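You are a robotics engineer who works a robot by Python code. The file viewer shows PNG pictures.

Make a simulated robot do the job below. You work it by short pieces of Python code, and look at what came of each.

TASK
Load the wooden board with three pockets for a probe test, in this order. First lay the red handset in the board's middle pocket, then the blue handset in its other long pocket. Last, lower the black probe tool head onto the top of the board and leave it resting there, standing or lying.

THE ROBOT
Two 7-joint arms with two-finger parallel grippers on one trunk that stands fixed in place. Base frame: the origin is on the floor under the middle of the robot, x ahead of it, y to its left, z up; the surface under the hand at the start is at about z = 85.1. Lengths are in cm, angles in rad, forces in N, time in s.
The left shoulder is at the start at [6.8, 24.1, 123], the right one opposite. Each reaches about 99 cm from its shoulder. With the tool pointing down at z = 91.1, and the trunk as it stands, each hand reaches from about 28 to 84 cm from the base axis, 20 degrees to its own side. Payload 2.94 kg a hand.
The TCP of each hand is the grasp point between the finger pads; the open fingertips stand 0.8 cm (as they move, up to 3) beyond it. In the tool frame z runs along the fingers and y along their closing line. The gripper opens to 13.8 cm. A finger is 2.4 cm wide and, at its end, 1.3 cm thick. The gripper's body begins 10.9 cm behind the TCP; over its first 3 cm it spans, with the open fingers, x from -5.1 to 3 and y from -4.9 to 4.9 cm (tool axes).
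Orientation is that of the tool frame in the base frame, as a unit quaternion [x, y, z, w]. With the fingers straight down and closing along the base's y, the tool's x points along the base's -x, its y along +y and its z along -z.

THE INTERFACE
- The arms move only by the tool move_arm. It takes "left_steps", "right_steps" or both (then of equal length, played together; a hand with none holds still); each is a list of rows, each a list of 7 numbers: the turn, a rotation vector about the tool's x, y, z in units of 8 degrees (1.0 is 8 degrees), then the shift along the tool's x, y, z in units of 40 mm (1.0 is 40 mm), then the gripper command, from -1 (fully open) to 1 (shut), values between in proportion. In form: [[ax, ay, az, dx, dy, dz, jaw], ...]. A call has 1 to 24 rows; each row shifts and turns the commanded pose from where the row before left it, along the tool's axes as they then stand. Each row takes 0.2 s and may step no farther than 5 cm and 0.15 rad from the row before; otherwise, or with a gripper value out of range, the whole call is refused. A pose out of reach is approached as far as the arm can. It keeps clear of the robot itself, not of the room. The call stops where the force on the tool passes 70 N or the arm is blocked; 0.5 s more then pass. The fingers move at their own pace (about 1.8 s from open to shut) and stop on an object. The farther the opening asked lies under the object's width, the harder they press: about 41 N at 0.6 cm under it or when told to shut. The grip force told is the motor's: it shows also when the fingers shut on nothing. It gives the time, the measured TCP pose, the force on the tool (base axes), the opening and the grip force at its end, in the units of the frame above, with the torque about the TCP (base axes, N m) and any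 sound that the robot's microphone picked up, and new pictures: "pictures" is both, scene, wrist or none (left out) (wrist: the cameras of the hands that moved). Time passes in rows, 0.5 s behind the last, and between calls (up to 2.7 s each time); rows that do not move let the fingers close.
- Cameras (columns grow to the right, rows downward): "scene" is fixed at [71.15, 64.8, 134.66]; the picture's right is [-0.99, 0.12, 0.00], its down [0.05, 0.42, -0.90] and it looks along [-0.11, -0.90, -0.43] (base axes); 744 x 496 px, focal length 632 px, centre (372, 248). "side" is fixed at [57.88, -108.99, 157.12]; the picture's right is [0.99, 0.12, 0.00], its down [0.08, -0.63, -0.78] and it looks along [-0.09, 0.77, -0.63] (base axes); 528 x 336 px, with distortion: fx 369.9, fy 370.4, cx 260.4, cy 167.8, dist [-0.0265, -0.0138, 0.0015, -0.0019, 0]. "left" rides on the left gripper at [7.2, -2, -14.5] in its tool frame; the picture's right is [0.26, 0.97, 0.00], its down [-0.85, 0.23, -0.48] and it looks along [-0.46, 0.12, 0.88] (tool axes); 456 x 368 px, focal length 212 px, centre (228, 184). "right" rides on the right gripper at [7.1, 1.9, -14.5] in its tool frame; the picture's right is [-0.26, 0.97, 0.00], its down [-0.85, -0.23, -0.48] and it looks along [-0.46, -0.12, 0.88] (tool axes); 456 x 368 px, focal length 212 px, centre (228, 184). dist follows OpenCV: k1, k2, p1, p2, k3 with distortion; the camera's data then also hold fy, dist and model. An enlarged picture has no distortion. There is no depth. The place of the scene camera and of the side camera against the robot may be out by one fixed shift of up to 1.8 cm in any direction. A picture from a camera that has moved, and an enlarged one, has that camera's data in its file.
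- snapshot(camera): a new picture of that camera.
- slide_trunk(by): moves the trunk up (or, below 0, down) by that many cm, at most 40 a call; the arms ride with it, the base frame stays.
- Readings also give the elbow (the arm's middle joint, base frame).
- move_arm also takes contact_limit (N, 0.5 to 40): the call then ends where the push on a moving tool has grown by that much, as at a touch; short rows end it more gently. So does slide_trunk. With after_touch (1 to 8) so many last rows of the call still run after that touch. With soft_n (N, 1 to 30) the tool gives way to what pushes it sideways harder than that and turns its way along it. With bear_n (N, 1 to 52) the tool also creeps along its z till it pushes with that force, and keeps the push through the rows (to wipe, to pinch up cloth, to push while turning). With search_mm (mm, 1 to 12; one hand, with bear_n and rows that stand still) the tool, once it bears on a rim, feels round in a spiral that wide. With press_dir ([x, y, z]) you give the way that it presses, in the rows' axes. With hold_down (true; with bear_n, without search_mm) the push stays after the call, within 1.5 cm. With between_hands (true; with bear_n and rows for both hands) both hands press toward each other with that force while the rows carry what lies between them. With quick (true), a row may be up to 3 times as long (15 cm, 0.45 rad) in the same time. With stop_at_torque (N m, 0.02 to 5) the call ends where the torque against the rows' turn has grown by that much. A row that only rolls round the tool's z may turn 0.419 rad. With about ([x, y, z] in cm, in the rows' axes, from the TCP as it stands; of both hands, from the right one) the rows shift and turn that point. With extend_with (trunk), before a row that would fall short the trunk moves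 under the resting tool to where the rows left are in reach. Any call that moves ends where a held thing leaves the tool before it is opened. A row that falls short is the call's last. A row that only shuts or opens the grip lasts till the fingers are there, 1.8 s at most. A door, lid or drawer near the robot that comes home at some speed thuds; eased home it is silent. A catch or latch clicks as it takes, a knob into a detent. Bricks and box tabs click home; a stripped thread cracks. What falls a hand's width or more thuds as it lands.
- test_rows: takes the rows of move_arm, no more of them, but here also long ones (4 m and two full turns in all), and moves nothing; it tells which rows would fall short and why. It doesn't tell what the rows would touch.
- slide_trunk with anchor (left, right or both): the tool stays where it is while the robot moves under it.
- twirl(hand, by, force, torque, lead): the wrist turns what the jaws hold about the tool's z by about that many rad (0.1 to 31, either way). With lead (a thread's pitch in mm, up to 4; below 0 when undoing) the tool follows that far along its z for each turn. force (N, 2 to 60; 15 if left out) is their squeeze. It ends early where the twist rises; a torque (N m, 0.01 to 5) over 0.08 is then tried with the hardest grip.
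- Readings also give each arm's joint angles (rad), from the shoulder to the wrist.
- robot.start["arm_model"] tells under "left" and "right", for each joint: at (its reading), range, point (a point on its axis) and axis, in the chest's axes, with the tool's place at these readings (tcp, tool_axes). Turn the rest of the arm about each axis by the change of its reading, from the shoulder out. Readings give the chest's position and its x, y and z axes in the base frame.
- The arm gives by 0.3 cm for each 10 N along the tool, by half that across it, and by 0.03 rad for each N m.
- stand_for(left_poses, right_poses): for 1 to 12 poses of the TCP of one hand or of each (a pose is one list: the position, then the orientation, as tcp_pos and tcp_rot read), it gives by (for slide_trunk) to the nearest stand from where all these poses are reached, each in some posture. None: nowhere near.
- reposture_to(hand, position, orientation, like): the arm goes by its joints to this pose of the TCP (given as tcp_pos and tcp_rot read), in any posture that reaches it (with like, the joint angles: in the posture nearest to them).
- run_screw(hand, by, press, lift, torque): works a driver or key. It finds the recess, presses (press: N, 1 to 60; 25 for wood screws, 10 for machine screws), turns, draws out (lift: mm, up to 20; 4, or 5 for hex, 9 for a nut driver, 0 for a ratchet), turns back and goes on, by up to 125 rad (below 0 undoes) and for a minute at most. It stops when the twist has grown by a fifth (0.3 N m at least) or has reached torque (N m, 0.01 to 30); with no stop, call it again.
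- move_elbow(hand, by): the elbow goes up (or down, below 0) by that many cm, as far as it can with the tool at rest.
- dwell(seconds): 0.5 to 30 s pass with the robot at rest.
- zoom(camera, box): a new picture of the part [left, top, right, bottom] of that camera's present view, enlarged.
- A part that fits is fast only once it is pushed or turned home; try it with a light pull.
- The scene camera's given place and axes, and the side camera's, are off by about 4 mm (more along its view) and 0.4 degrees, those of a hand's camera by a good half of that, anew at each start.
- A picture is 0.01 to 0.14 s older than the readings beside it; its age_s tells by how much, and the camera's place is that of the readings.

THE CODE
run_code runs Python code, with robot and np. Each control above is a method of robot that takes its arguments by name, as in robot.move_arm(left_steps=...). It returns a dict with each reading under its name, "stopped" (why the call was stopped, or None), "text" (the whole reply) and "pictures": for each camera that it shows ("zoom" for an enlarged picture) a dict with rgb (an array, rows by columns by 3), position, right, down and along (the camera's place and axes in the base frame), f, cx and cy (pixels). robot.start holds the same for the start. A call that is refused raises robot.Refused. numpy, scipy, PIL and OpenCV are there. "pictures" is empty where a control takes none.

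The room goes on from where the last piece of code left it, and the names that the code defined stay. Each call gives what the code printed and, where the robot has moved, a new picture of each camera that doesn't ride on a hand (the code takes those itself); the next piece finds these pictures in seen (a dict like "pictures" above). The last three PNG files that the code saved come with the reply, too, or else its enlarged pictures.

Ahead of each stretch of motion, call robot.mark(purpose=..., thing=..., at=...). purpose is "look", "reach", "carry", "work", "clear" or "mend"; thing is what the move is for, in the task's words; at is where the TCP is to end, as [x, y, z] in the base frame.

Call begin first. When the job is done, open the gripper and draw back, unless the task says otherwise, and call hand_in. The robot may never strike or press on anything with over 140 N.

Request:
begin()

```text
The code runs in /workdir/runs/start0.
time: 0.0
left_tcp_pos: [70.67, -1.69, 119.84]
left_tcp_rot: [0.0, 1.0, 0.001, -0.001]
left_ft_force: [-0.9, -0.1, -1.1]
left_moment: [-0.01, 0.03, 0.05]
left_opening: 13.8
left_finger_force: 0.0
left_joint angles: [1.869, 0.23, -0.792, 0.689, 1.333, -2.011, 0.838]
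left_elbow: [42.31, 15.5, 131.79]
right_tcp_pos: [37.28, -43.47, 112.52]
right_tcp_rot: [0.0, 1.0, -0.001, 0.0]
right_ft_force: [0.3, -0.3, 0.0]
right_moment: [0.03, -0.01, -0.01]
right_opening: 13.8
right_finger_force: 0.0
right_joint angles: [0.625, 2.155, -0.281, 2.302, 2.187, -1.443, 0.634]
right_elbow: [3.99, -56.32, 140.79]
trunk travel left (down, up): [-37.6, 35.8]
chest position: [2.51, -0.01, 120.55]
chest axes: [[0.9976, 0.0, -0.0694], [0.0, 1.0, 0.0004], [0.0694, -0.0004, 0.9976]]
at 0 s; pictures: scene, side
```

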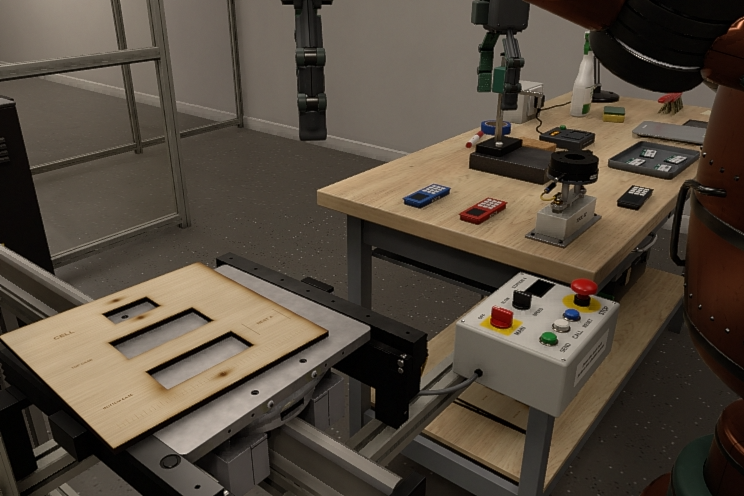

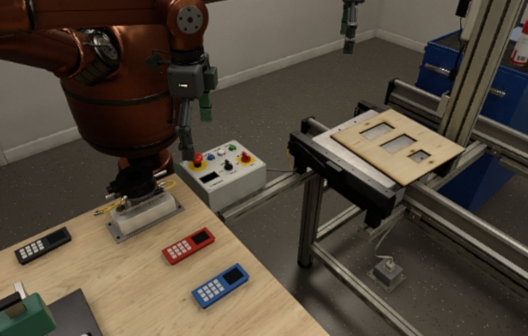

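```python
print(robot.start.keys())
for k,v in robot.start['pictures'].items():
    print(k,{a:b for a,b in v.items() if a!='rgb'})
print(robot.start['arm_model'])
from PIL import Image
def save(p,n): Image.fromarray(np.asarray(p['rgb']).astype('uint8')).save(n)
z1=robot.zoom(camera='scene',box=[500,130,640,260])['pictures']['zoom'];save(z1,'a.png')
z2=robot.zoom(camera='side',box=[85,150,200,255])['pictures']['zoom'];save(z2,'b.png')
z3=robot.zoom(camera='scene',box=[0,240,380,480])['pictures']['zoom'];save(z3,'c.png')
for z in (z1,z2,z3): print({a:b for a,b in z.items() if a!='rgb'},z['rgb'].shape)
```

```text
dict_keys(['stopped', 'text', 'time', 'left_tcp_pos', 'left_tcp_rot', 'left_ft_force', 'left_moment', 'left_opening', 'left_finger_force', 'left_joint angles', 'left_elbow', 'right_tcp_pos', 'right_tcp_rot', 'right_ft_force', 'right_moment', 'right_opening', 'right_finger_force', 'right_joint angles', 'right_elbow', 'trunk travel left (down, up)', 'chest position', 'chest axes', 'pictures', 'arm_model'])
scene {'position': array([ 71.15,  64.8 , 134.66]), 'right': array([-0.9926,  0.1212,  0.    ]), 'down': array([ 0.0518,  0.4245, -0.9039]), 'along': array([-0.1095, -0.8973, -0.4277]), 'f': 632.5, 'cx': 372.0, 'cy': 248.0, 'age_s': 0.074}
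right {'position': array([ 30.04, -41.56, 126.96]), 'right': array([ 2.610e-01,  9.654e-01, -6.000e-04]), 'down': array([ 0.849 , -0.2292,  0.4762]), 'along': array([ 0.4595, -0.1247, -0.8793]), 'f': 211.9, 'cx': 228.0, 'cy': 184.0, 'age_s': 0.016}
left {'position': array([ 63.54,  -3.39, 134.42]), 'right': array([-2.604e-01,  9.655e-01,  9.000e-04]), 'down': array([0.8497, 0.2287, 0.4752]), 'along': array([ 0.4586,  0.1246, -0.8799]), 'f': 211.9, 'cx': 228.0, 'cy': 184.0, 'age_s': 0.033}
side {'position': array([  57.88, -108.99,  157.12]), 'right': array([0.9928, 0.12  , 0.    ]), 'down': array([ 0.0756, -0.6255, -0.7765]), 'along': array([-0.0932,  0.7709, -0.6301]), 'f': 369.9, 'cx': 260.4, 'cy': 167.8, 'fy': 370.4, 'dist': array([-0.0265, -0.0138,  0.0015, -0.0019,  0.    ]), 'model': 'radial', 'age_s': 0.096}
{'left': {'at': [1.86907, 0.23021, -0.79168, 0.68906, 1.33378, -2.0101, 0.83811], 'range': [[-1.15192, 2.96706], [-0.40143, 2.56563], [-2.56563, 2.56563], [0.03491, 2.51327], [-2.86234, 2.86234], [-2.00713, 2.00713], [-3.00197, 3.00197]], 'point': [[1.96, 17.54, 0.01], [4.05, 24.1, 2.71], [14.76, 22.38, 5.62], [38.94, 15.6, 13.76], [47.83, 9.98, 18.42], [66.19, -1.45, 29.72], [66.57, -1.45, 24.23]], 'axis': [[0.0001, -0.9554, -0.2952], [-0.2942, -0.2821, 0.9131], [-0.9534, 0.1532, -0.2599], [0.1626, -0.4647, -0.8704], [-0.5743, 0.6727, -0.4665], [-0.7417, -0.6688, -0.0513], [-0.0693, 0.0004, 0.9976]], 'slides': [False, False, False, False, False, False, False], 'tcp': [67.97, -1.46, 4.08], 'tool_axes': [[-0.9976, 0.0001, -0.0693], [0.0001, 1.0, -0.0004], [0.0693, -0.0004, -0.9976]]}, 'right': {'at': [0.62518, 2.15601, -0.281, 2.30174, 2.18742, -1.44374, 0.63408], 'range': [[-1.15192, 2.96706], [-0.40143, 2.56563], [-2.56563, 2.56563], [0.03491, 2.51327], [-2.86234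, 2.86234], [-2.00713, 2.00713], [-3.00197, 3.00197]], 'point': [[1.96, -17.45, 0.02], [3.24, -24.72, 0.42], [1.39, -34.26, 6.05], [0.03, -56.42, 20.33], [10.53, -51.87, 21.47], [33.35, -43.34, 20.07], [33.73, -43.34, 14.58]], 'axis': [[-0.0001, -0.9552, 0.2959], [-0.8107, -0.1731, -0.5592], [-0.1648, -0.8491, 0.5018], [-0.3148, 0.5274, 0.7891], [0.806, 0.5876, -0.0712], [0.591, -0.8056, 0.0414], [0.0693, -0.0004, -0.9976]], 'slides': [False, False, False, False, False, False, False], 'tcp': [35.13, -43.35, -5.57], 'tool_axes': [[-0.9976, 0.0, -0.0693], [0.0, 1.0, -0.0004], [0.0693, -0.0004, -0.9976]]}}
{'position': array([ 71.15,  64.8 , 134.66]), 'right': array([-0.9926,  0.1212,  0.    ]), 'down': array([ 0.0518,  0.4245, -0.9039]), 'along': array([-0.1095, -0.8973, -0.4277]), 'f': 2413.1, 'cx': -383.4, 'cy': 450.2, 'age_s': 0.074} (496, 744, 3)
{'position': array([  57.88, -108.99,  157.12]), 'right': array([0.9928, 0.12  , 0.    ]), 'down': array([ 0.0756, -0.6255, -0.7765]), 'along': array([-0.0932,  0.7709, -0.6301]), 'f': 1175.0, 'cx': 639.8, 'cy': 57.0, 'age_s': 0.096} (335, 528, 3)
{'position': array([ 71.15,  64.8 , 134.66]), 'right': array([-0.9926,  0.1212,  0.    ]), 'down': array([ 0.0518,  0.4245, -0.9039]), 'along': array([-0.1095, -0.8973, -0.4277]), 'f': 1238.3, 'cx': 728.3, 'cy': 28.7, 'age_s': 0.074} (496, 744, 3)
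at 0 s; pictures: a.png, b.png, c.png
```

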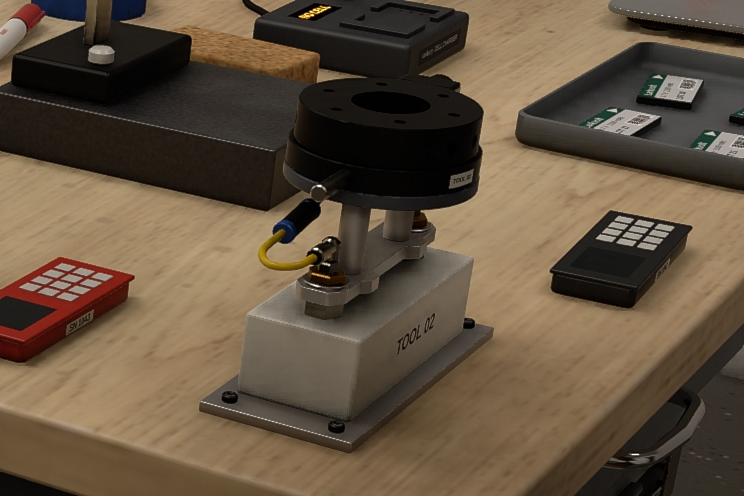

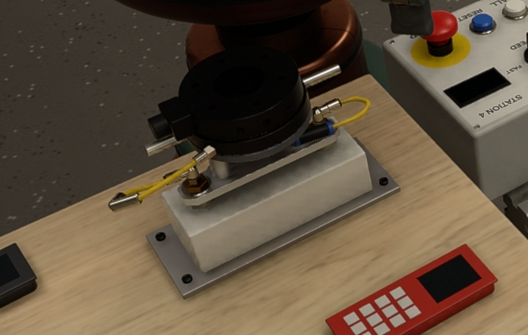

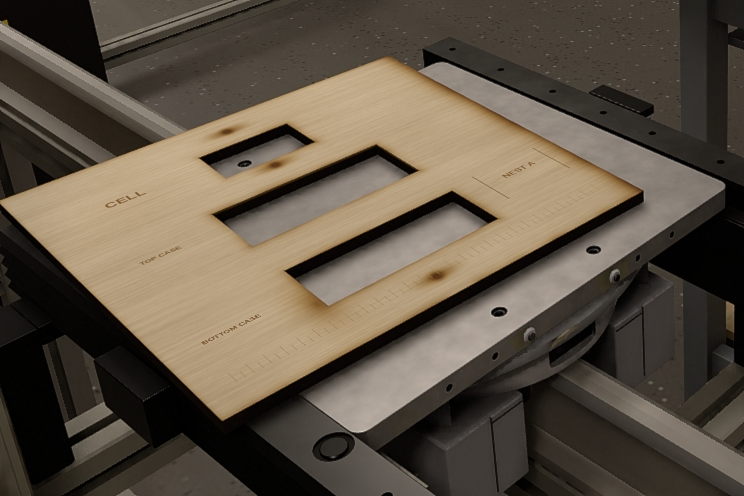

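```python
R0=robot.start['pictures']['right'];L0=robot.start['pictures']['left']
def up(p,n,s=2):
    im=Image.fromarray(np.asarray(p['rgb']).astype('uint8')); im.resize((im.width*s,im.height*s),Image.BICUBIC).save(n)
up(R0,'a.png');up(L0,'b.png')
z4=robot.zoom(camera='side',box=[310,95,475,200])['pictures']['zoom'];up(z4,'c.png')
```

```text
at 0 s; pictures: a.png, b.png, c.png
```

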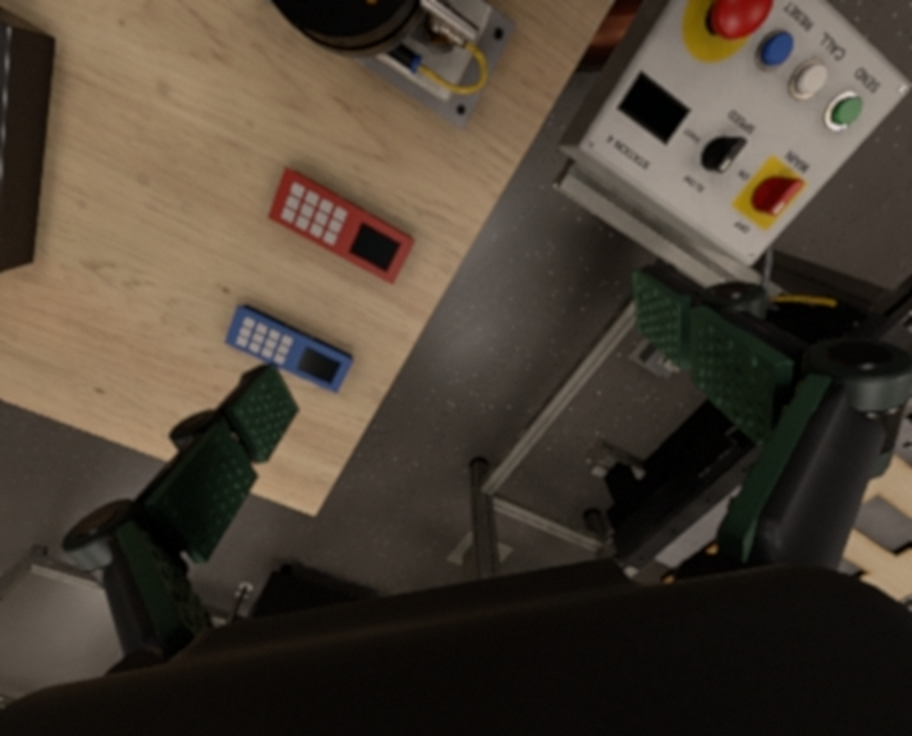

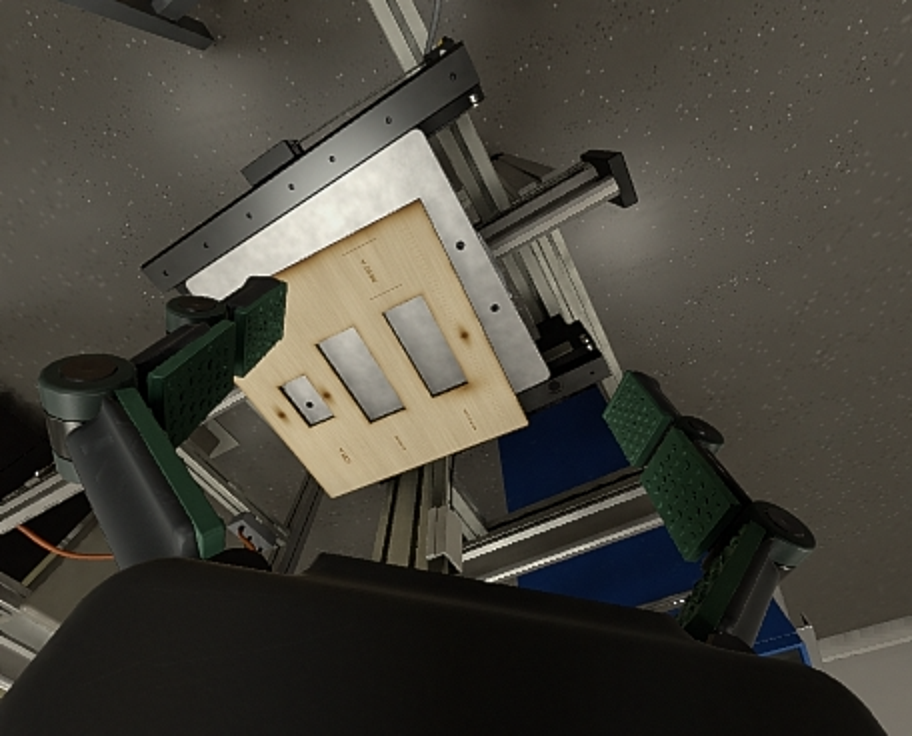

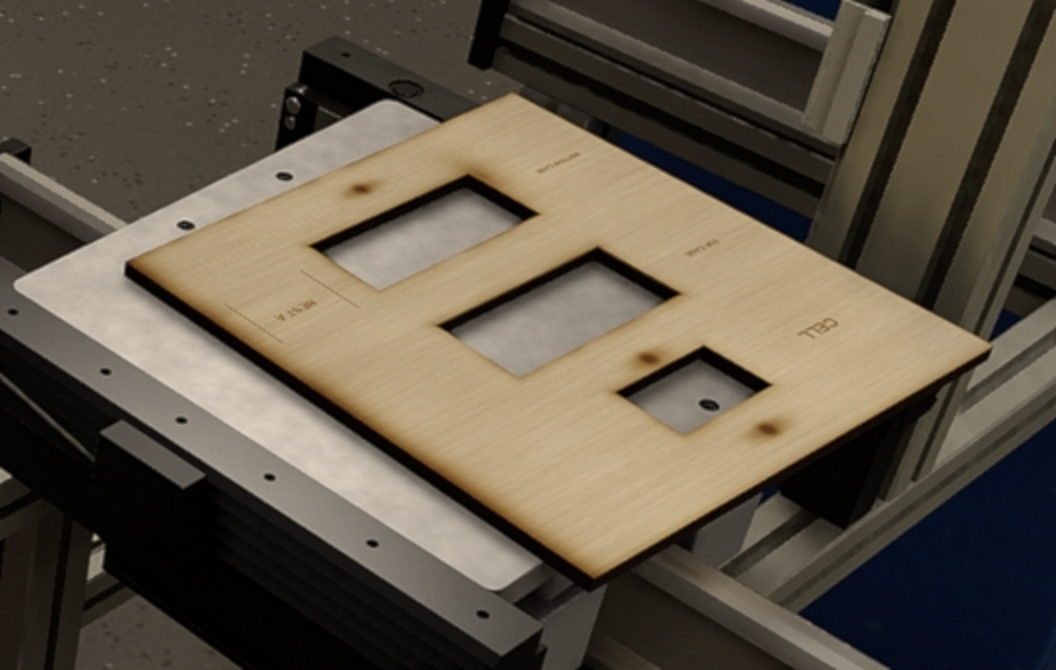

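```python
import cv2
from scipy.spatial.transform import Rotation as Rot
def ray(p,u,v):
    d=np.array(p['along'])+np.array(p['right'])*(u-p['cx'])/p['f']+np.array(p['down'])*(v-p['cy'])/p.get('fy',p['f'])
    return np.array(p['position'],float),d/np.linalg.norm(d)
def hit(p,u,v,z):
    o,d=ray(p,u,v); return o+d*(z-o[2])/d[2]
def proj(p,X):
    d=np.array(X,float)-p['position']; a=d@p['along']
    return np.stack([p['cx']+p['f']*(d@p['right'])/a,p['cy']+p.get('fy',p['f'])*(d@p['down'])/a],-1)
def tri(obs):
    A=np.zeros((3,3));b=np.zeros(3);rs=[ray(*o) for o in obs]
    for o,d in rs:
        M=np.eye(3)-np.outer(d,d);A+=M;b+=M@o
    X=np.linalg.solve(A,b)
    return X.round(2),[round(float(np.linalg.norm(np.cross(X-o,d))),2) for o,d in rs]
def Z(c,box): return robot.zoom(camera=c,box=box)['pictures']['zoom']
z5=Z('left',[105,90,285,255]);up(z5,'a.png')
z6=Z('right',[100,75,220,205]);up(z6,'b.png')
z7=Z('scene',[395,165,519,247]);save(z7,'c.png')
for z in (z4,z5,z6,z7): print({a:b for a,b in z.items() if a!='rgb'},z['rgb'].shape)
```

```text
{'position': array([  57.88, -108.99,  157.12]), 'right': array([0.9928, 0.12  , 0.    ]), 'down': array([ 0.0756, -0.6255, -0.7765]), 'along': array([-0.0932,  0.7709, -0.6301]), 'f': 1158.7, 'cx': -155.5, 'cy': 232.6, 'age_s': 0.096} (335, 528, 3)
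{'position': array([ 63.54,  -3.39, 134.42]), 'right': array([-2.604e-01,  9.655e-01,  9.000e-04]), 'down': array([0.8497, 0.2287, 0.4752]), 'along': array([ 0.4586,  0.1246, -0.8799]), 'f': 472.7, 'cx': 301.6, 'cy': 209.6, 'age_s': 0.033} (368, 456, 3)
{'position': array([ 30.04, -41.56, 126.96]), 'right': array([ 2.610e-01,  9.654e-01, -6.000e-04]), 'down': array([ 0.849 , -0.2292,  0.4762]), 'along': array([ 0.4595, -0.1247, -0.8793]), 'f': 599.9, 'cx': 420.5, 'cy': 308.6, 'age_s': 0.016} (368, 456, 3)
{'position': array([ 71.15,  64.8 , 134.66]), 'right': array([-0.9926,  0.1212,  0.    ]), 'down': array([ 0.0518,  0.4245, -0.9039]), 'along': array([-0.1095, -0.8973, -0.4277]), 'f': 3794.7, 'cx': -138.0, 'cy': 500.0, 'age_s': 0.074} (496, 744, 3)
at 0 s; pictures: a.png, b.png, c.png
```

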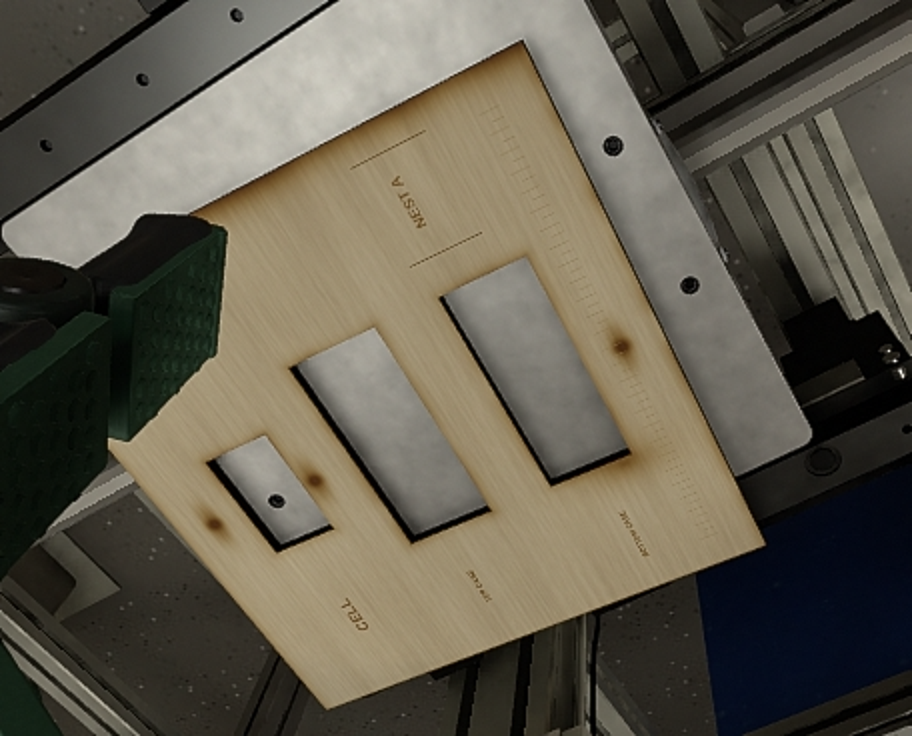

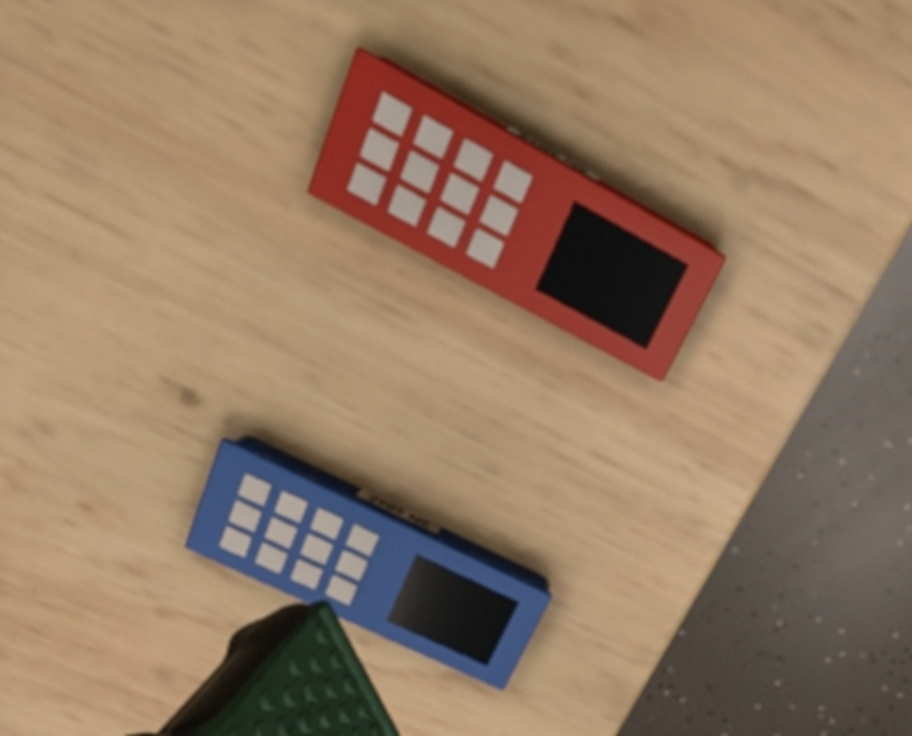

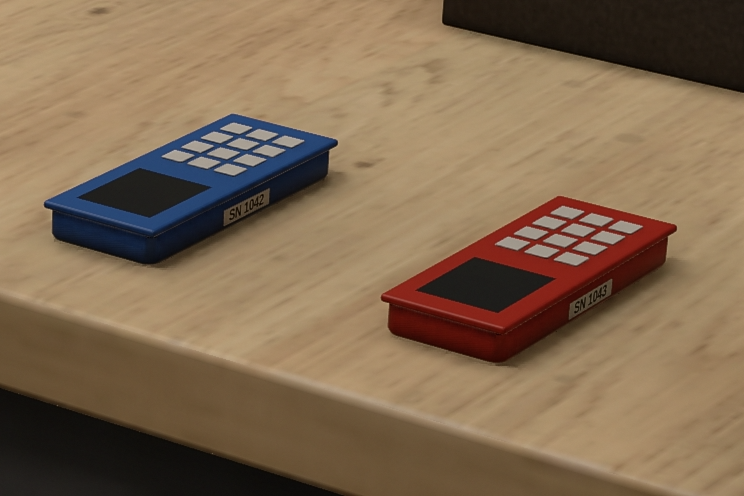

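```python
z8=Z('side',[140,220,275,315]);up(z8,'a.png')
h=lambda u,v:((u+0.5)/2-0.5,(v+0.5)/2-0.5)
h=lambda u,v:(u/2,v/2)
B={ # scene z3, side z4 (x2), left z5 (x2)
'bNL':((644,190),(126,262),(523,41)),
'bFL':((222,422),(513,93),(765,544)),
'bFR':((0,201),(993,346),(328,709)),
'bNR':((391,56),(591,579),None),
'mNL':((418,171),(439,325),(375,326)),
'mFL':((252,247),(598,247),(492,510)),
'mFR':((211,214),(681,294),(412,544)),
'mNR':((376,144),(519,378),(289,368)),
'oNL':((499,218),(308,245),(527,255)),
'oFL':((329,306),(470,174),(631,453)),
'oFR':((284,270),(540,213),(552,486)),
'oNR':((453,190),(378,291),(439,297)),
'sNL':((314,141),(615,392),(266,434)),
'sFL':((225,179),(704,346),(334,528)),
'sFR':((199,157),(773,384),(278,552)),
'sNR':((287,123),(685,436),(206,462)),
}
for k,(a,b,c) in B.items():
    o=[(z3,*a),(z4,*h(*b))]
    print(k,tri(o),end=' ')
    if c: print(tri(o+[(z5,*h(*c))]),tri([o[0],(z5,*h(*c))]),hit(z5,*h(*c),85.1).round(2))
    else: print()
```

```text
bNL (array([68.33, -6.28, 89.08]), [0.13, 0.13]) (array([68.74, -5.74, 89.13]), [0.56, 0.42, 0.81]) (array([68.83, -5.35, 89.79]), [0.59, 0.59]) [70.03 -5.64 85.1 ]
bFL (array([91.  , 13.39, 89.43]), [0.05, 0.05]) (array([91.31, 13.69, 89.75]), [0.47, 0.47, 0.87]) (array([91.27, 13.87, 90.21]), [0.63, 0.63]) [95.3  15.93 85.1 ]
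bFR (array([110.56,  -9.45,  89.56]), [0.13, 0.13]) (array([110.79,  -8.97,  89.81]), [0.54, 0.41, 0.8]) (array([110.27,  -8.45,  90.51]), [0.54, 0.54]) [116.91  -9.19  85.1 ]
bNR (array([ 87.85, -29.03,  89.14]), [0.21, 0.21]) 
mNL (array([ 83.73, -10.39,  89.24]), [0.16, 0.16]) (array([84.05, -9.97, 89.38]), [0.54, 0.33, 0.73]) (array([83.92, -9.57, 89.96]), [0.56, 0.56]) [ 86.83 -10.36  85.1 ]
mFL (array([92.97, -2.35, 89.34]), [0.08, 0.08]) (array([93.27, -1.92, 89.6 ]), [0.5, 0.44, 0.82]) (array([93.1 , -1.59, 90.18]), [0.58, 0.58]) [97.28 -1.44 85.1 ]
mFR (array([96.38, -6.35, 89.4 ]), [0.06, 0.06]) (array([96.68, -5.9 , 89.66]), [0.5, 0.47, 0.85]) (array([96.46, -5.49, 90.31]), [0.58, 0.58]) [101.16  -5.83  85.1 ]
mNR (array([ 87.06, -14.46,  89.24]), [0.13, 0.13]) (array([ 87.43, -13.98,  89.41]), [0.58, 0.41, 0.85]) (array([ 87.25, -13.45,  90.12]), [0.62, 0.62]) [ 90.71 -14.75  85.1 ]
oNL (array([77.86, -3.83, 89.26]), [0.12, 0.12]) (array([78.24, -3.34, 89.41]), [0.54, 0.43, 0.83]) (array([78.22, -2.99, 90.03]), [0.6, 0.6]) [80.55 -3.03 85.1 ]
oFL (array([87.26,  4.22, 89.33]), [0.12, 0.12]) (array([87.6 ,  4.63, 89.6 ]), [0.55, 0.44, 0.86]) (array([87.51,  4.9 , 90.15]), [0.64, 0.64]) [91.05  5.82 85.1 ]
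oFR (array([90.45,  0.5 , 89.44]), [0.07, 0.07]) (array([90.76,  0.94, 89.7 ]), [0.49, 0.47, 0.84]) (array([90.63,  1.26, 90.29]), [0.58, 0.58]) [94.58  1.77 85.1 ]
oNR (array([81.08, -7.65, 89.22]), [0.11, 0.11]) (array([81.48, -7.14, 89.38]), [0.57, 0.46, 0.89]) (array([81.42, -6.72, 90.06]), [0.63, 0.63]) [84.18 -7.2  85.1 ]
sNL (array([ 91.46, -15.21,  89.36]), [0.1, 0.1]) (array([ 91.78, -14.74,  89.52]), [0.51, 0.39, 0.76]) (array([ 91.53, -14.21,  90.21]), [0.52, 0.52]) [ 95.46 -15.61  85.1 ]
sFL (array([ 96.57, -10.77,  89.33]), [0.09, 0.09]) (array([ 96.88, -10.36,  89.55]), [0.5, 0.41, 0.8]) (array([96.64, -9.93, 90.17]), [0.56, 0.56]) [101.21 -10.8   85.1 ]
sFR (array([ 99.08, -13.81,  89.45]), [0.14, 0.14]) (array([ 99.37, -13.32,  89.65]), [0.56, 0.39, 0.79]) (array([ 98.98, -12.75,  90.38]), [0.55, 0.55]) [104.01 -14.02  85.1 ]
sNR (array([ 94.03, -18.32,  89.3 ]), [0.18, 0.18]) (array([ 94.37, -17.8 ,  89.47]), [0.63, 0.38, 0.83]) (array([ 94.  , -17.13,  90.26]), [0.6, 0.6]) [ 98.37 -18.94  85.1 ]
at 0 s; pictures: a.png
```

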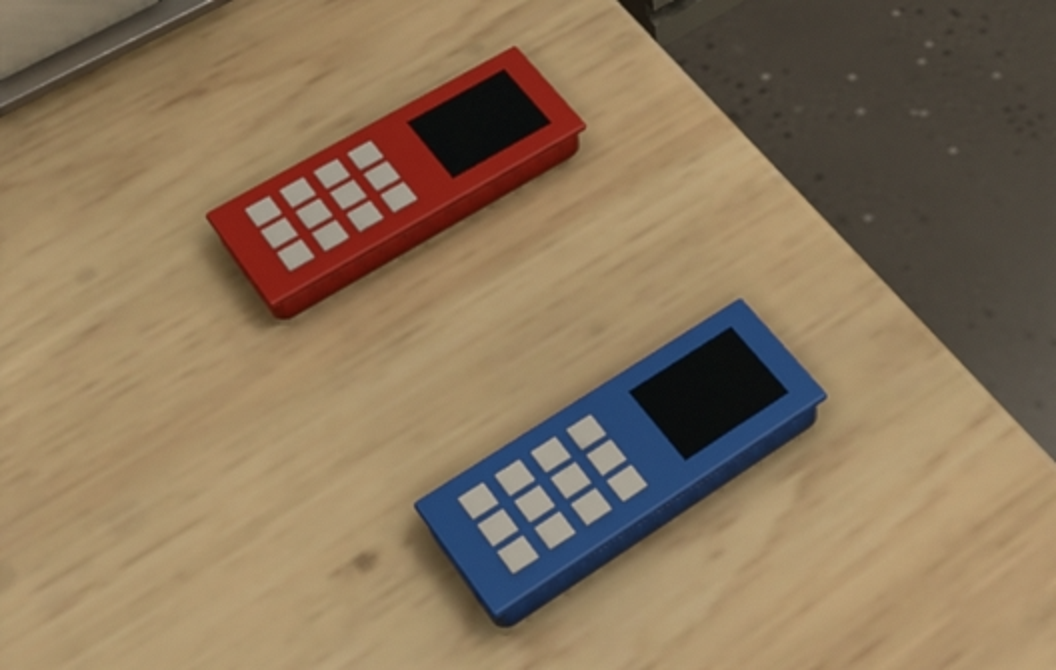

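```python
H={ # scene z7, side z8 (x2), right z6 (x2);  K=keypad end, S=screen end; n=near robot side, f=far side
'rKn':((678,226),(205,216),(359,47)),
'rKf':((558,195),(273,308),(308,190)),
'rSn':((503,329),(515,46),(725,258)),
'rSf':((380,296),(586,125),(663,381)),
'bKn':((339,141),(414,506),(223,439)),
'bKf':((233,113),(497,617),(186,546)),
'bSn':((154,233),(741,298),(550,597)),
'bSf':((43,203),(828,396),(504,690)),
}
for k,(a,b,c) in H.items():
    o=[(z7,*a),(z8,*h(*b))]
    print(k,tri(o),tri(o+[(z6,*h(*c))]))
from scipy.optimize import least_squares
OBS=[]
for k,(a,b,c) in B.items():
    OBS+=[('B'+k,'scene',z3,a),('B'+k,'side',z4,h(*b))]
    if c: OBS.append(('B'+k,'left',z5,h(*c)))
for k,(a,b,c) in H.items():
    OBS+=[('H'+k,'scene',z7,a),('H'+k,'side',z8,h(*b)),('H'+k,'right',z6,h(*c))]
CAMS=['scene','side','left','right']
def corr(p,cam,C):
    i=CAMS.index(cam); t=C[3+6*i:6+6*i]; r=C[6+6*i:9+6*i]
    A=np.array([p['right'],p['down'],p['along']]).T
    U,_,Vt=np.linalg.svd(A);A=U@Vt
    A2=A@Rot.from_rotvec(r).as_matrix()
    q=dict(p); q['position']=np.array(p['position'])+A@t+(C[:3] if i<2 else 0)
    q['right'],q['down'],q['along']=A2.T
    return q
def ba(OBS,extra=None,verbose=True):
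    names=sorted({o[0] for o in OBS})
    X0=np.array([tri([(o[2],*o[3]) for o in OBS if o[0]==n])[0] for n in names])
    def res(x):
        C=x[:27];X=dict(zip(names,x[27:].reshape(-1,3)))
        r=list(C[:3]/1.0)
        for i in range(4):
            s=(1 if i<2 else 0.55)
            r+=list(C[3+6*i:6+6*i]/(np.array([0.25,0.25,0.4])*s))+list(C[6+6*i:9+6*i]/(np.radians(0.25)*s))
        cache={}
        for n,cam,p,uv in OBS:
            if id(p) not in cache: cache[id(p)]=corr(p,cam,C)
            r+=list((proj(cache[id(p)],X[n])-np.array(uv))/1.0)
        for pre in 'BH':
            zs=np.array([X[n][2] for n in names if n[0]==pre]); r+=list((zs-zs.mean())/0.03)
        if extra: r+=extra(X)
        return np.array(r)
    s=least_squares(res,np.r_[np.zeros(27),X0.ravel()],x_scale='jac')
    C=s.x[:27];X=dict(zip(names,s.x[27:].reshape(-1,3)))
    cov=np.linalg.inv(s.jac.T@s.jac); sd=np.sqrt(np.diag(cov))
    if verbose:
        print('cost',s.cost,len(s.fun),'shift',C[:3].round(2))
        for i in range(4): print(CAMS[i],C[3+6*i:6+6*i].round(2),np.degrees(C[6+6*i:9+6*i]).round(2))
        for j,n in enumerate(names): print(n,X[n].round(2),sd[27+3*j:30+3*j].round(2))
    return C,X
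C,X=ba(OBS)
def rect(X,ns):
    a,b,c,d=[X[n] for n in ns] # a->b long, a->d short
    L=((b-a)+(c-d))/2;W=((d-a)+(c-b))/2
    return ((a+b+c+d)/4).round(2),round(np.linalg.norm(L),2),round(np.linalg.norm(W),2),round(np.degrees(np.arctan2(L[1],L[0])),2),round(np.degrees(np.arctan2(W[1],W[0])),2)
def rects(X):
    for k in 'bmos': print(k,rect(X,['B'+k+s for s in('NL','FL','FR','NR')]))
    for k in 'rb': print(k,rect(X,['H'+k+s for s in('Kn','Sn','Sf','Kf')]))
rects(X)
```

```text
rKn (array([ 27.5 , -56.04,  86.05]), [0.13, 0.13]) (array([ 27.77, -56.24,  86.18]), [0.45, 0.08, 0.51])
rKf (array([ 30.91, -59.43,  86.08]), [0.18, 0.18]) (array([ 31.18, -59.64,  86.25]), [0.5, 0.01, 0.51])
rSn (array([ 36.26, -47.37,  86.18]), [0.1, 0.1]) (array([ 36.59, -47.42,  86.34]), [0.44, 0.21, 0.6])
rSf (array([ 39.6 , -50.68,  86.18]), [0.12, 0.12]) (array([ 39.95, -50.75,  86.39]), [0.49, 0.23, 0.65])
bKn (array([ 37.43, -66.01,  86.06]), [0.21, 0.21]) (array([ 37.82, -66.26,  86.41]), [0.7, 0.08, 0.75])
bKf (array([ 40.81, -69.35,  86.13]), [0.27, 0.27]) (array([ 41.19, -69.57,  86.52]), [0.74, 0.06, 0.75])
bSn (array([ 46.15, -57.28,  86.19]), [0.21, 0.21]) (array([ 46.55, -57.45,  86.56]), [0.71, 0.19, 0.82])
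bSf (array([ 49.53, -60.68,  86.19]), [0.22, 0.22]) (array([ 49.92, -60.77,  86.58]), [0.69, 0.22, 0.81])
cost 24.5409845366227 193 shift [0.82 0.72 0.81]
scene [-0.13  0.09 -0.24] [ 0.18 -0.06 -0.43]
side [-0.09 -0.04 -0.24] [-0.07 -0.01  0.3 ]
left [-0.09 -0.06 -0.27] [ 0.07 -0.07 -0.15]
right [ 0.12 -0.01  0.22] [0.04 0.09 0.05]
BbFL [92.   13.95 89.92] [0.2  0.18 0.22]
BbFR [111.67  -8.83  89.93] [0.24 0.18 0.22]
BbNL [69.22 -5.72 89.91] [0.16 0.15 0.22]
BbNR [ 88.81 -28.54  89.9 ] [0.19 0.18 0.22]
BmFL [93.96 -1.79 89.92] [0.2  0.17 0.22]
BmFR [97.42 -5.79 89.93] [0.21 0.17 0.22]
BmNL [84.62 -9.9  89.91] [0.18 0.16 0.22]
BmNR [ 88.02 -13.91  89.91] [0.18 0.16 0.22]
BoFL [88.21  4.77 89.92] [0.19 0.17 0.22]
BoFR [91.45  1.04 89.93] [0.19 0.17 0.22]
BoNL [78.77 -3.32 89.92] [0.17 0.16 0.22]
BoNR [82.03 -7.09 89.92] [0.17 0.16 0.22]
BsFL [ 97.59 -10.23  89.91] [0.2  0.17 0.22]
BsFR [100.11 -13.24  89.93] [0.21 0.17 0.22]
BsNL [ 92.44 -14.68  89.92] [0.19 0.16 0.22]
BsNR [ 95.01 -17.73  89.91] [0.2  0.17 0.22]
HbKf [ 41.69 -69.07  87.38] [0.15 0.18 0.22]
HbKn [ 38.34 -65.74  87.36] [0.15 0.18 0.22]
HbSf [ 50.42 -60.39  87.35] [0.15 0.17 0.22]
HbSn [ 47.02 -57.06  87.36] [0.14 0.16 0.21]
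HrKf [ 31.77 -59.16  87.37] [0.15 0.17 0.22]
HrKn [ 28.4  -55.78  87.36] [0.15 0.16 0.22]
HrSf [ 40.47 -50.43  87.35] [0.14 0.15 0.21]
HrSn [ 37.13 -47.14  87.36] [0.14 0.15 0.21]
b (array([90.43, -7.29, 89.92]), np.float64(30.14), np.float64(30.09), np.float64(40.78), np.float64(-49.27))
m (array([91.01, -7.85, 89.92]), np.float64(12.4), np.float64(5.27), np.float64(40.93), np.float64(-49.47))
o (array([85.11, -1.15, 89.92]), np.float64(12.44), np.float64(4.97), np.float64(40.69), np.float64(-49.12))
s (array([ 96.29, -13.97,  89.92]), np.float64(6.8), np.float64(3.96), np.float64(41.12), np.float64(-49.97))
r (array([ 34.44, -53.13,  87.36]), np.float64(12.3), np.float64(4.73), np.float64(44.91), np.float64(-44.79))
b (array([ 44.37, -63.07,  87.36]), np.float64(12.3), np.float64(4.74), np.float64(44.93), np.float64(-44.64))
at 0 s; pictures: none, as the robot has not moved
```

```python
z9=Z('scene',[510,140,634,222]);up(z9,'a.png')
z10=Z('side',[90,160,182,222]);up(z10,'b.png',3)
z11=Z('right',[130,0,270,80]);up(z11,'c.png',3)
def Rdown(yaw):  # yaw (deg): turn about base z from the start orientation
    return Rot.from_euler('z',yaw,degrees=True)*Rot.from_quat([0,1,0,0])
for nm,p,yaw in [('mid',[91,-7.85,91],40.8),('mid2',[91,-7.85,91],40.8-90),('midhi',[91,-7.85,100],40.8),('oth',[85.1,-1.15,91],40.8),('red',[34.4,-53.1,86.5],45),('blue',[44.4,-63.1,86.5],45)]:
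    ps=[list(p)+list(Rdown(yaw).as_quat())]
    r=robot.stand_for(right_poses=ps); print(nm,r['text'])
    r=robot.stand_for(left_poses=ps); print('  left',r['text'])
```

```text
mid by: None
  left by: None
mid2 by: None
  left by: None
midhi by: None
  left by: None
oth by: None
  left by: None
red by: 0.0
  left by: None
blue by: 0.0
  left by: None
at 0 s; pictures: scene, side, a.png, b.png, c.png
```

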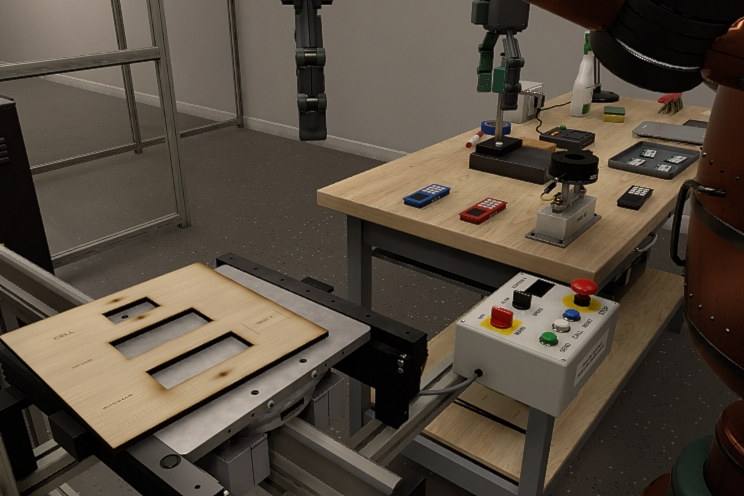

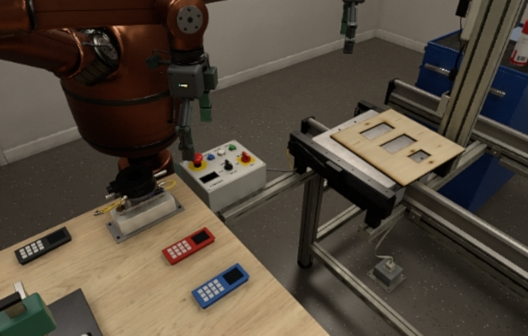

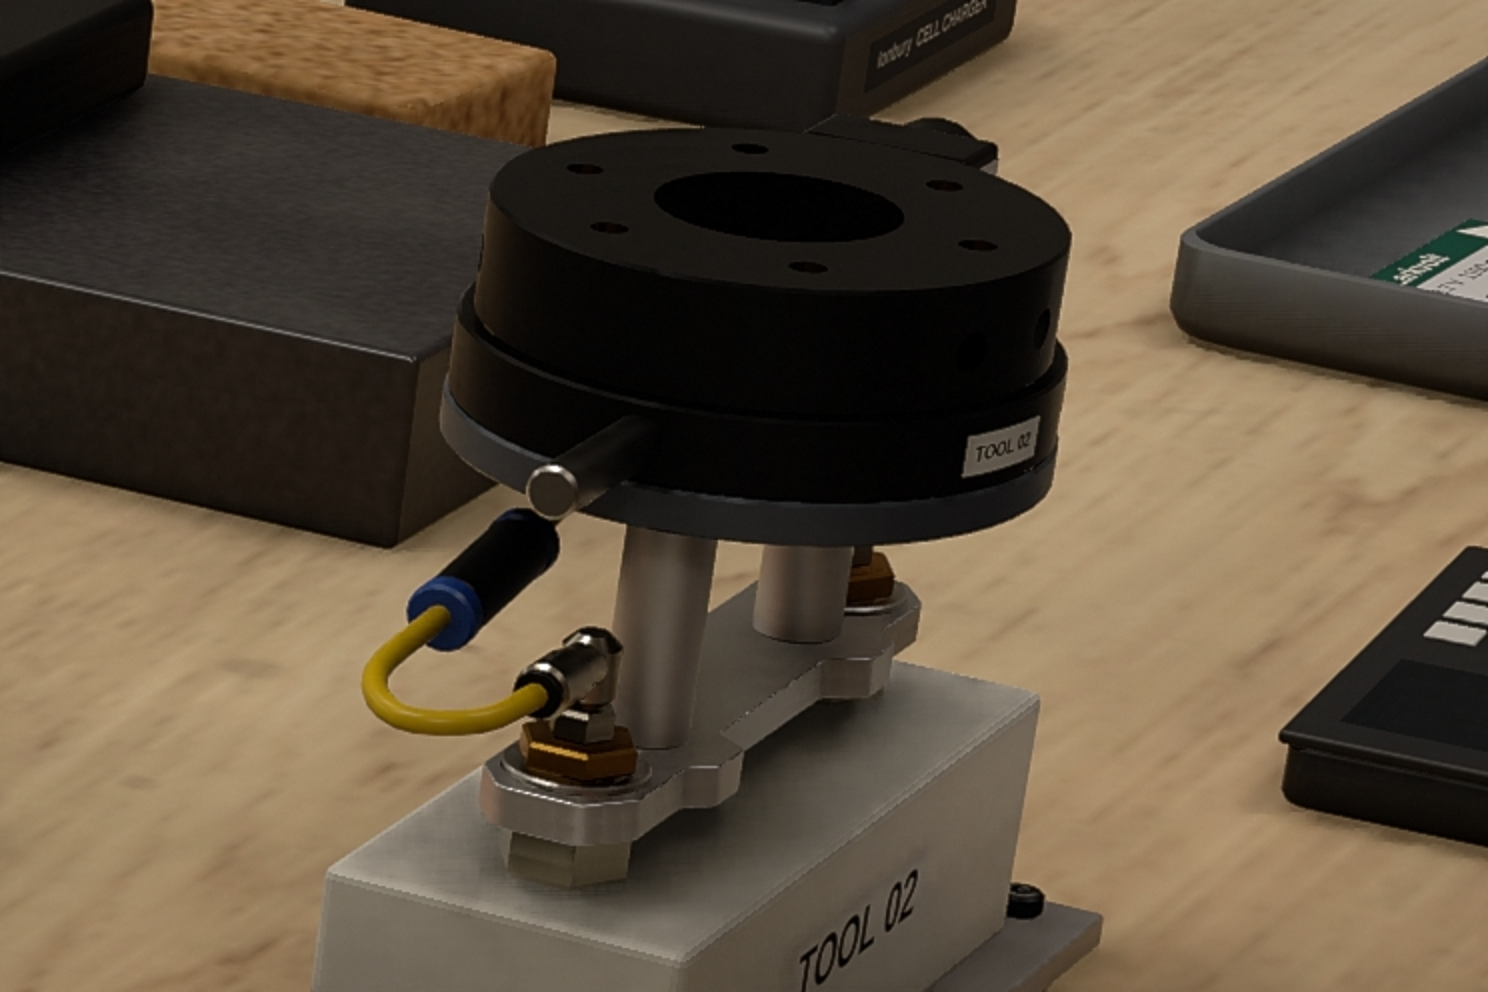

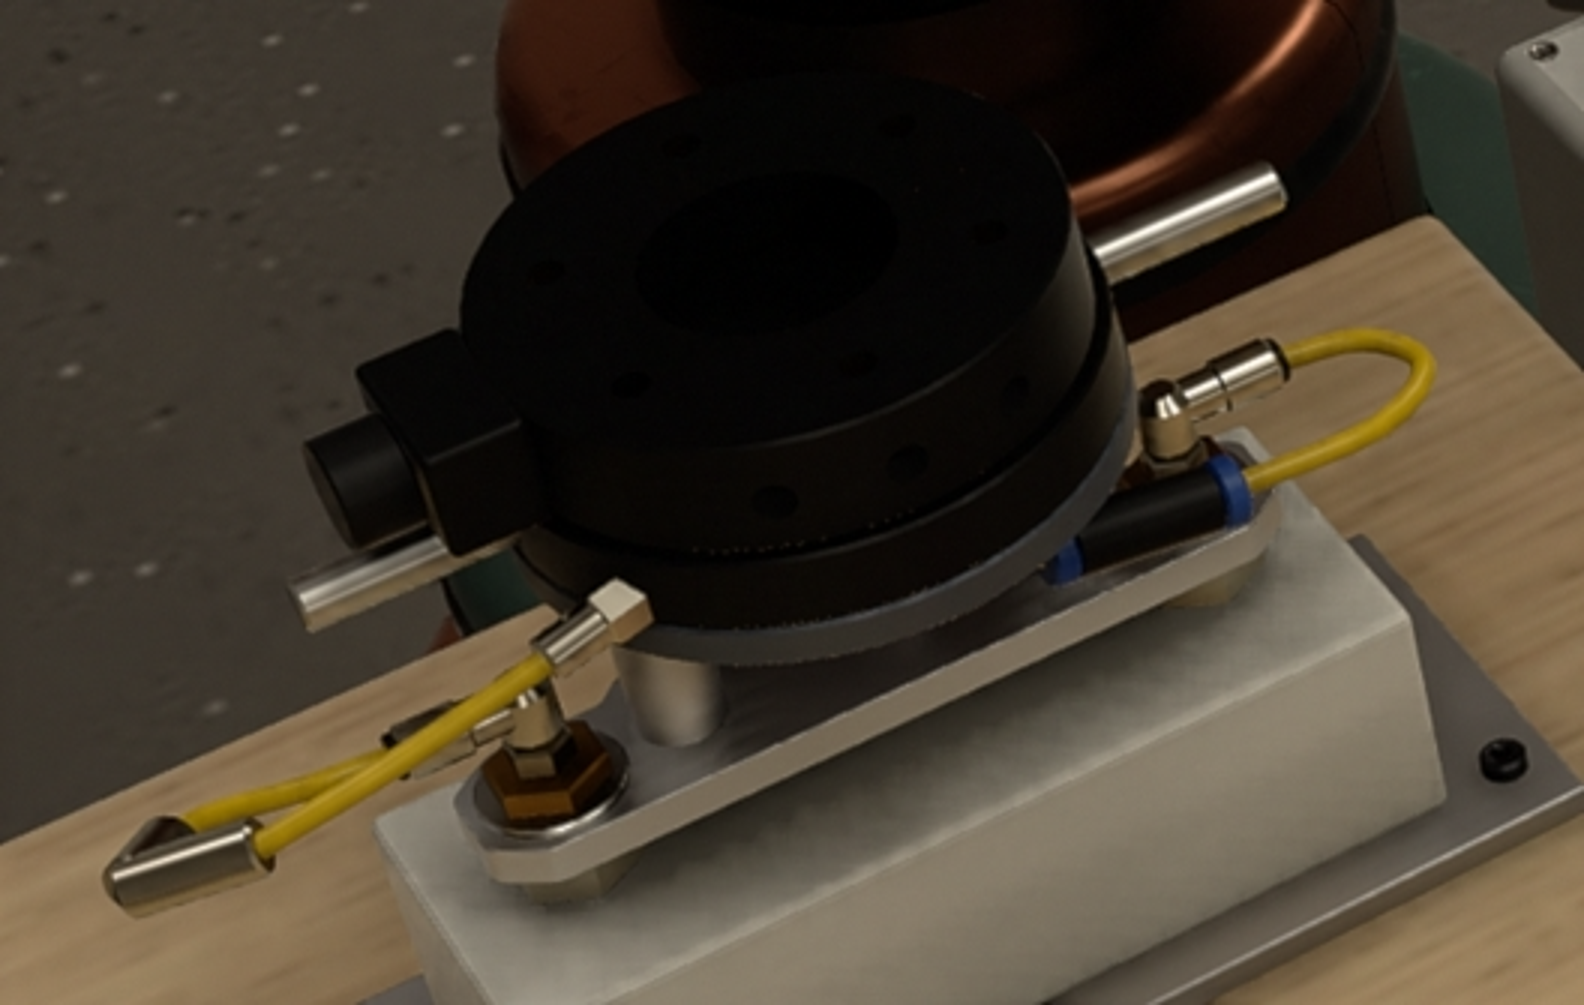

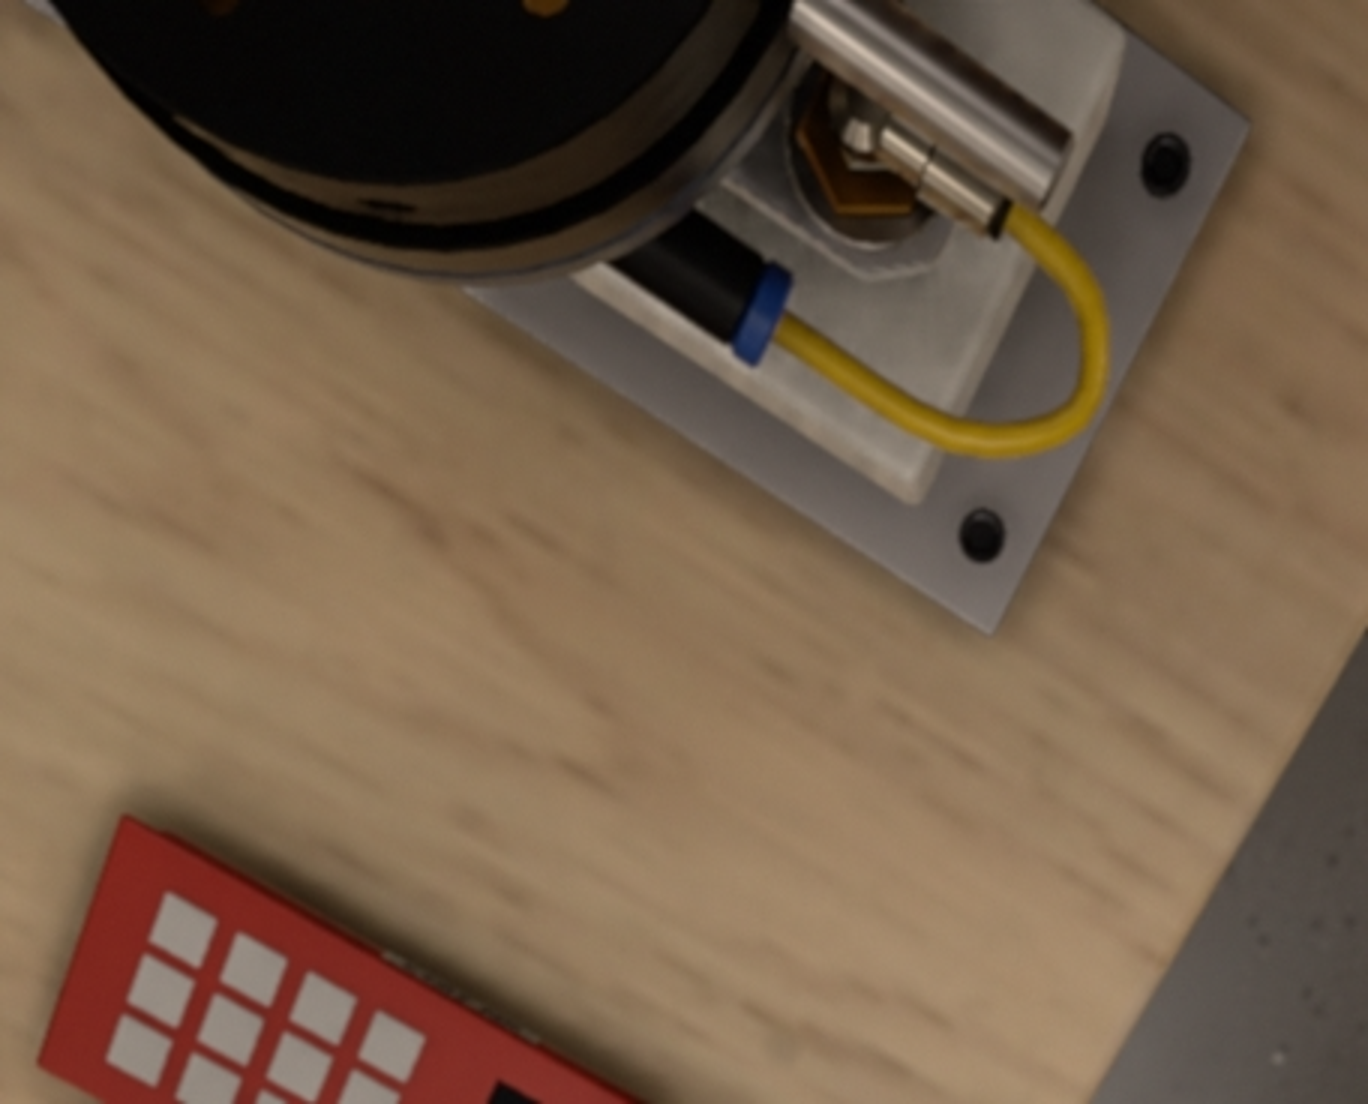

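```python
def Rl(yaw,lean,flip=False):
    r=Rot.from_euler('z',yaw,degrees=True)*Rot.from_euler('y',-lean,degrees=True)*Rot.from_quat([0,1,0,0])
    return r*Rot.from_euler('z',180,degrees=True) if flip else r
print(Rl(0,30).as_matrix().round(2))
for nm,p,yaw in [('mid',[91,-7.85,90.3],40.8),('midhi',[91,-7.85,96],40.8),('oth',[85.1,-1.15,90.3],40.8),('red',[34.4,-53.1,86.5],45),('blue',[44.4,-63.1,86.5],45)]:
  for flip in (False,True):
    out=[]
    for lean in (5,10,15,20,25,30,35,40,45):
        R=Rl(yaw,lean,flip); t=np.array(p)-R.apply([0,0,2.7])
        out.append((lean,robot.stand_for(right_poses=[list(t)+list(R.as_quat())])['by']))
    print(nm,flip,out)
```

```text
[[-0.87  0.    0.5 ]
 [ 0.    1.    0.  ]
 [-0.5   0.   -0.87]]
mid False [(5, None), (10, None), (15, None), (20, None), (25, None), (30, None), (35, -20.0), (40, -20.0), (45, -20.0)]
mid True [(5, None), (10, None), (15, None), (20, None), (25, None), (30, None), (35, -20.0), (40, -20.0), (45, -20.0)]
midhi False [(5, None), (10, None), (15, None), (20, None), (25, None), (30, None), (35, -20.0), (40, -20.0), (45, -20.0)]
midhi True [(5, None), (10, None), (15, None), (20, None), (25, None), (30, None), (35, -20.0), (40, -20.0), (45, -20.0)]
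oth False [(5, None), (10, None), (15, None), (20, None), (25, None), (30, None), (35, 0.0), (40, -20.0), (45, -20.0)]
oth True [(5, None), (10, None), (15, None), (20, None), (25, None), (30, None), (35, 0.0), (40, -20.0), (45, -20.0)]
red False [(5, 0.0), (10, 0.0), (15, 0.0), (20, 0.0), (25, 0.0), (30, 0.0), (35, 0.0), (40, 0.0), (45, 0.0)]
red True [(5, 0.0), (10, 0.0), (15, 0.0), (20, 0.0), (25, 0.0), (30, 0.0), (35, 0.0), (40, 0.0), (45, 0.0)]
blue False [(5, 0.0), (10, 0.0), (15, 0.0), (20, 0.0), (25, 0.0), (30, 0.0), (35, 0.0), (40, 0.0), (45, -10.0)]
blue True [(5, 0.0), (10, 0.0), (15, 0.0), (20, 0.0), (25, 0.0), (30, 0.0), (35, 0.0), (40, 0.0), (45, -10.0)]
at 0 s; pictures: scene, side
```

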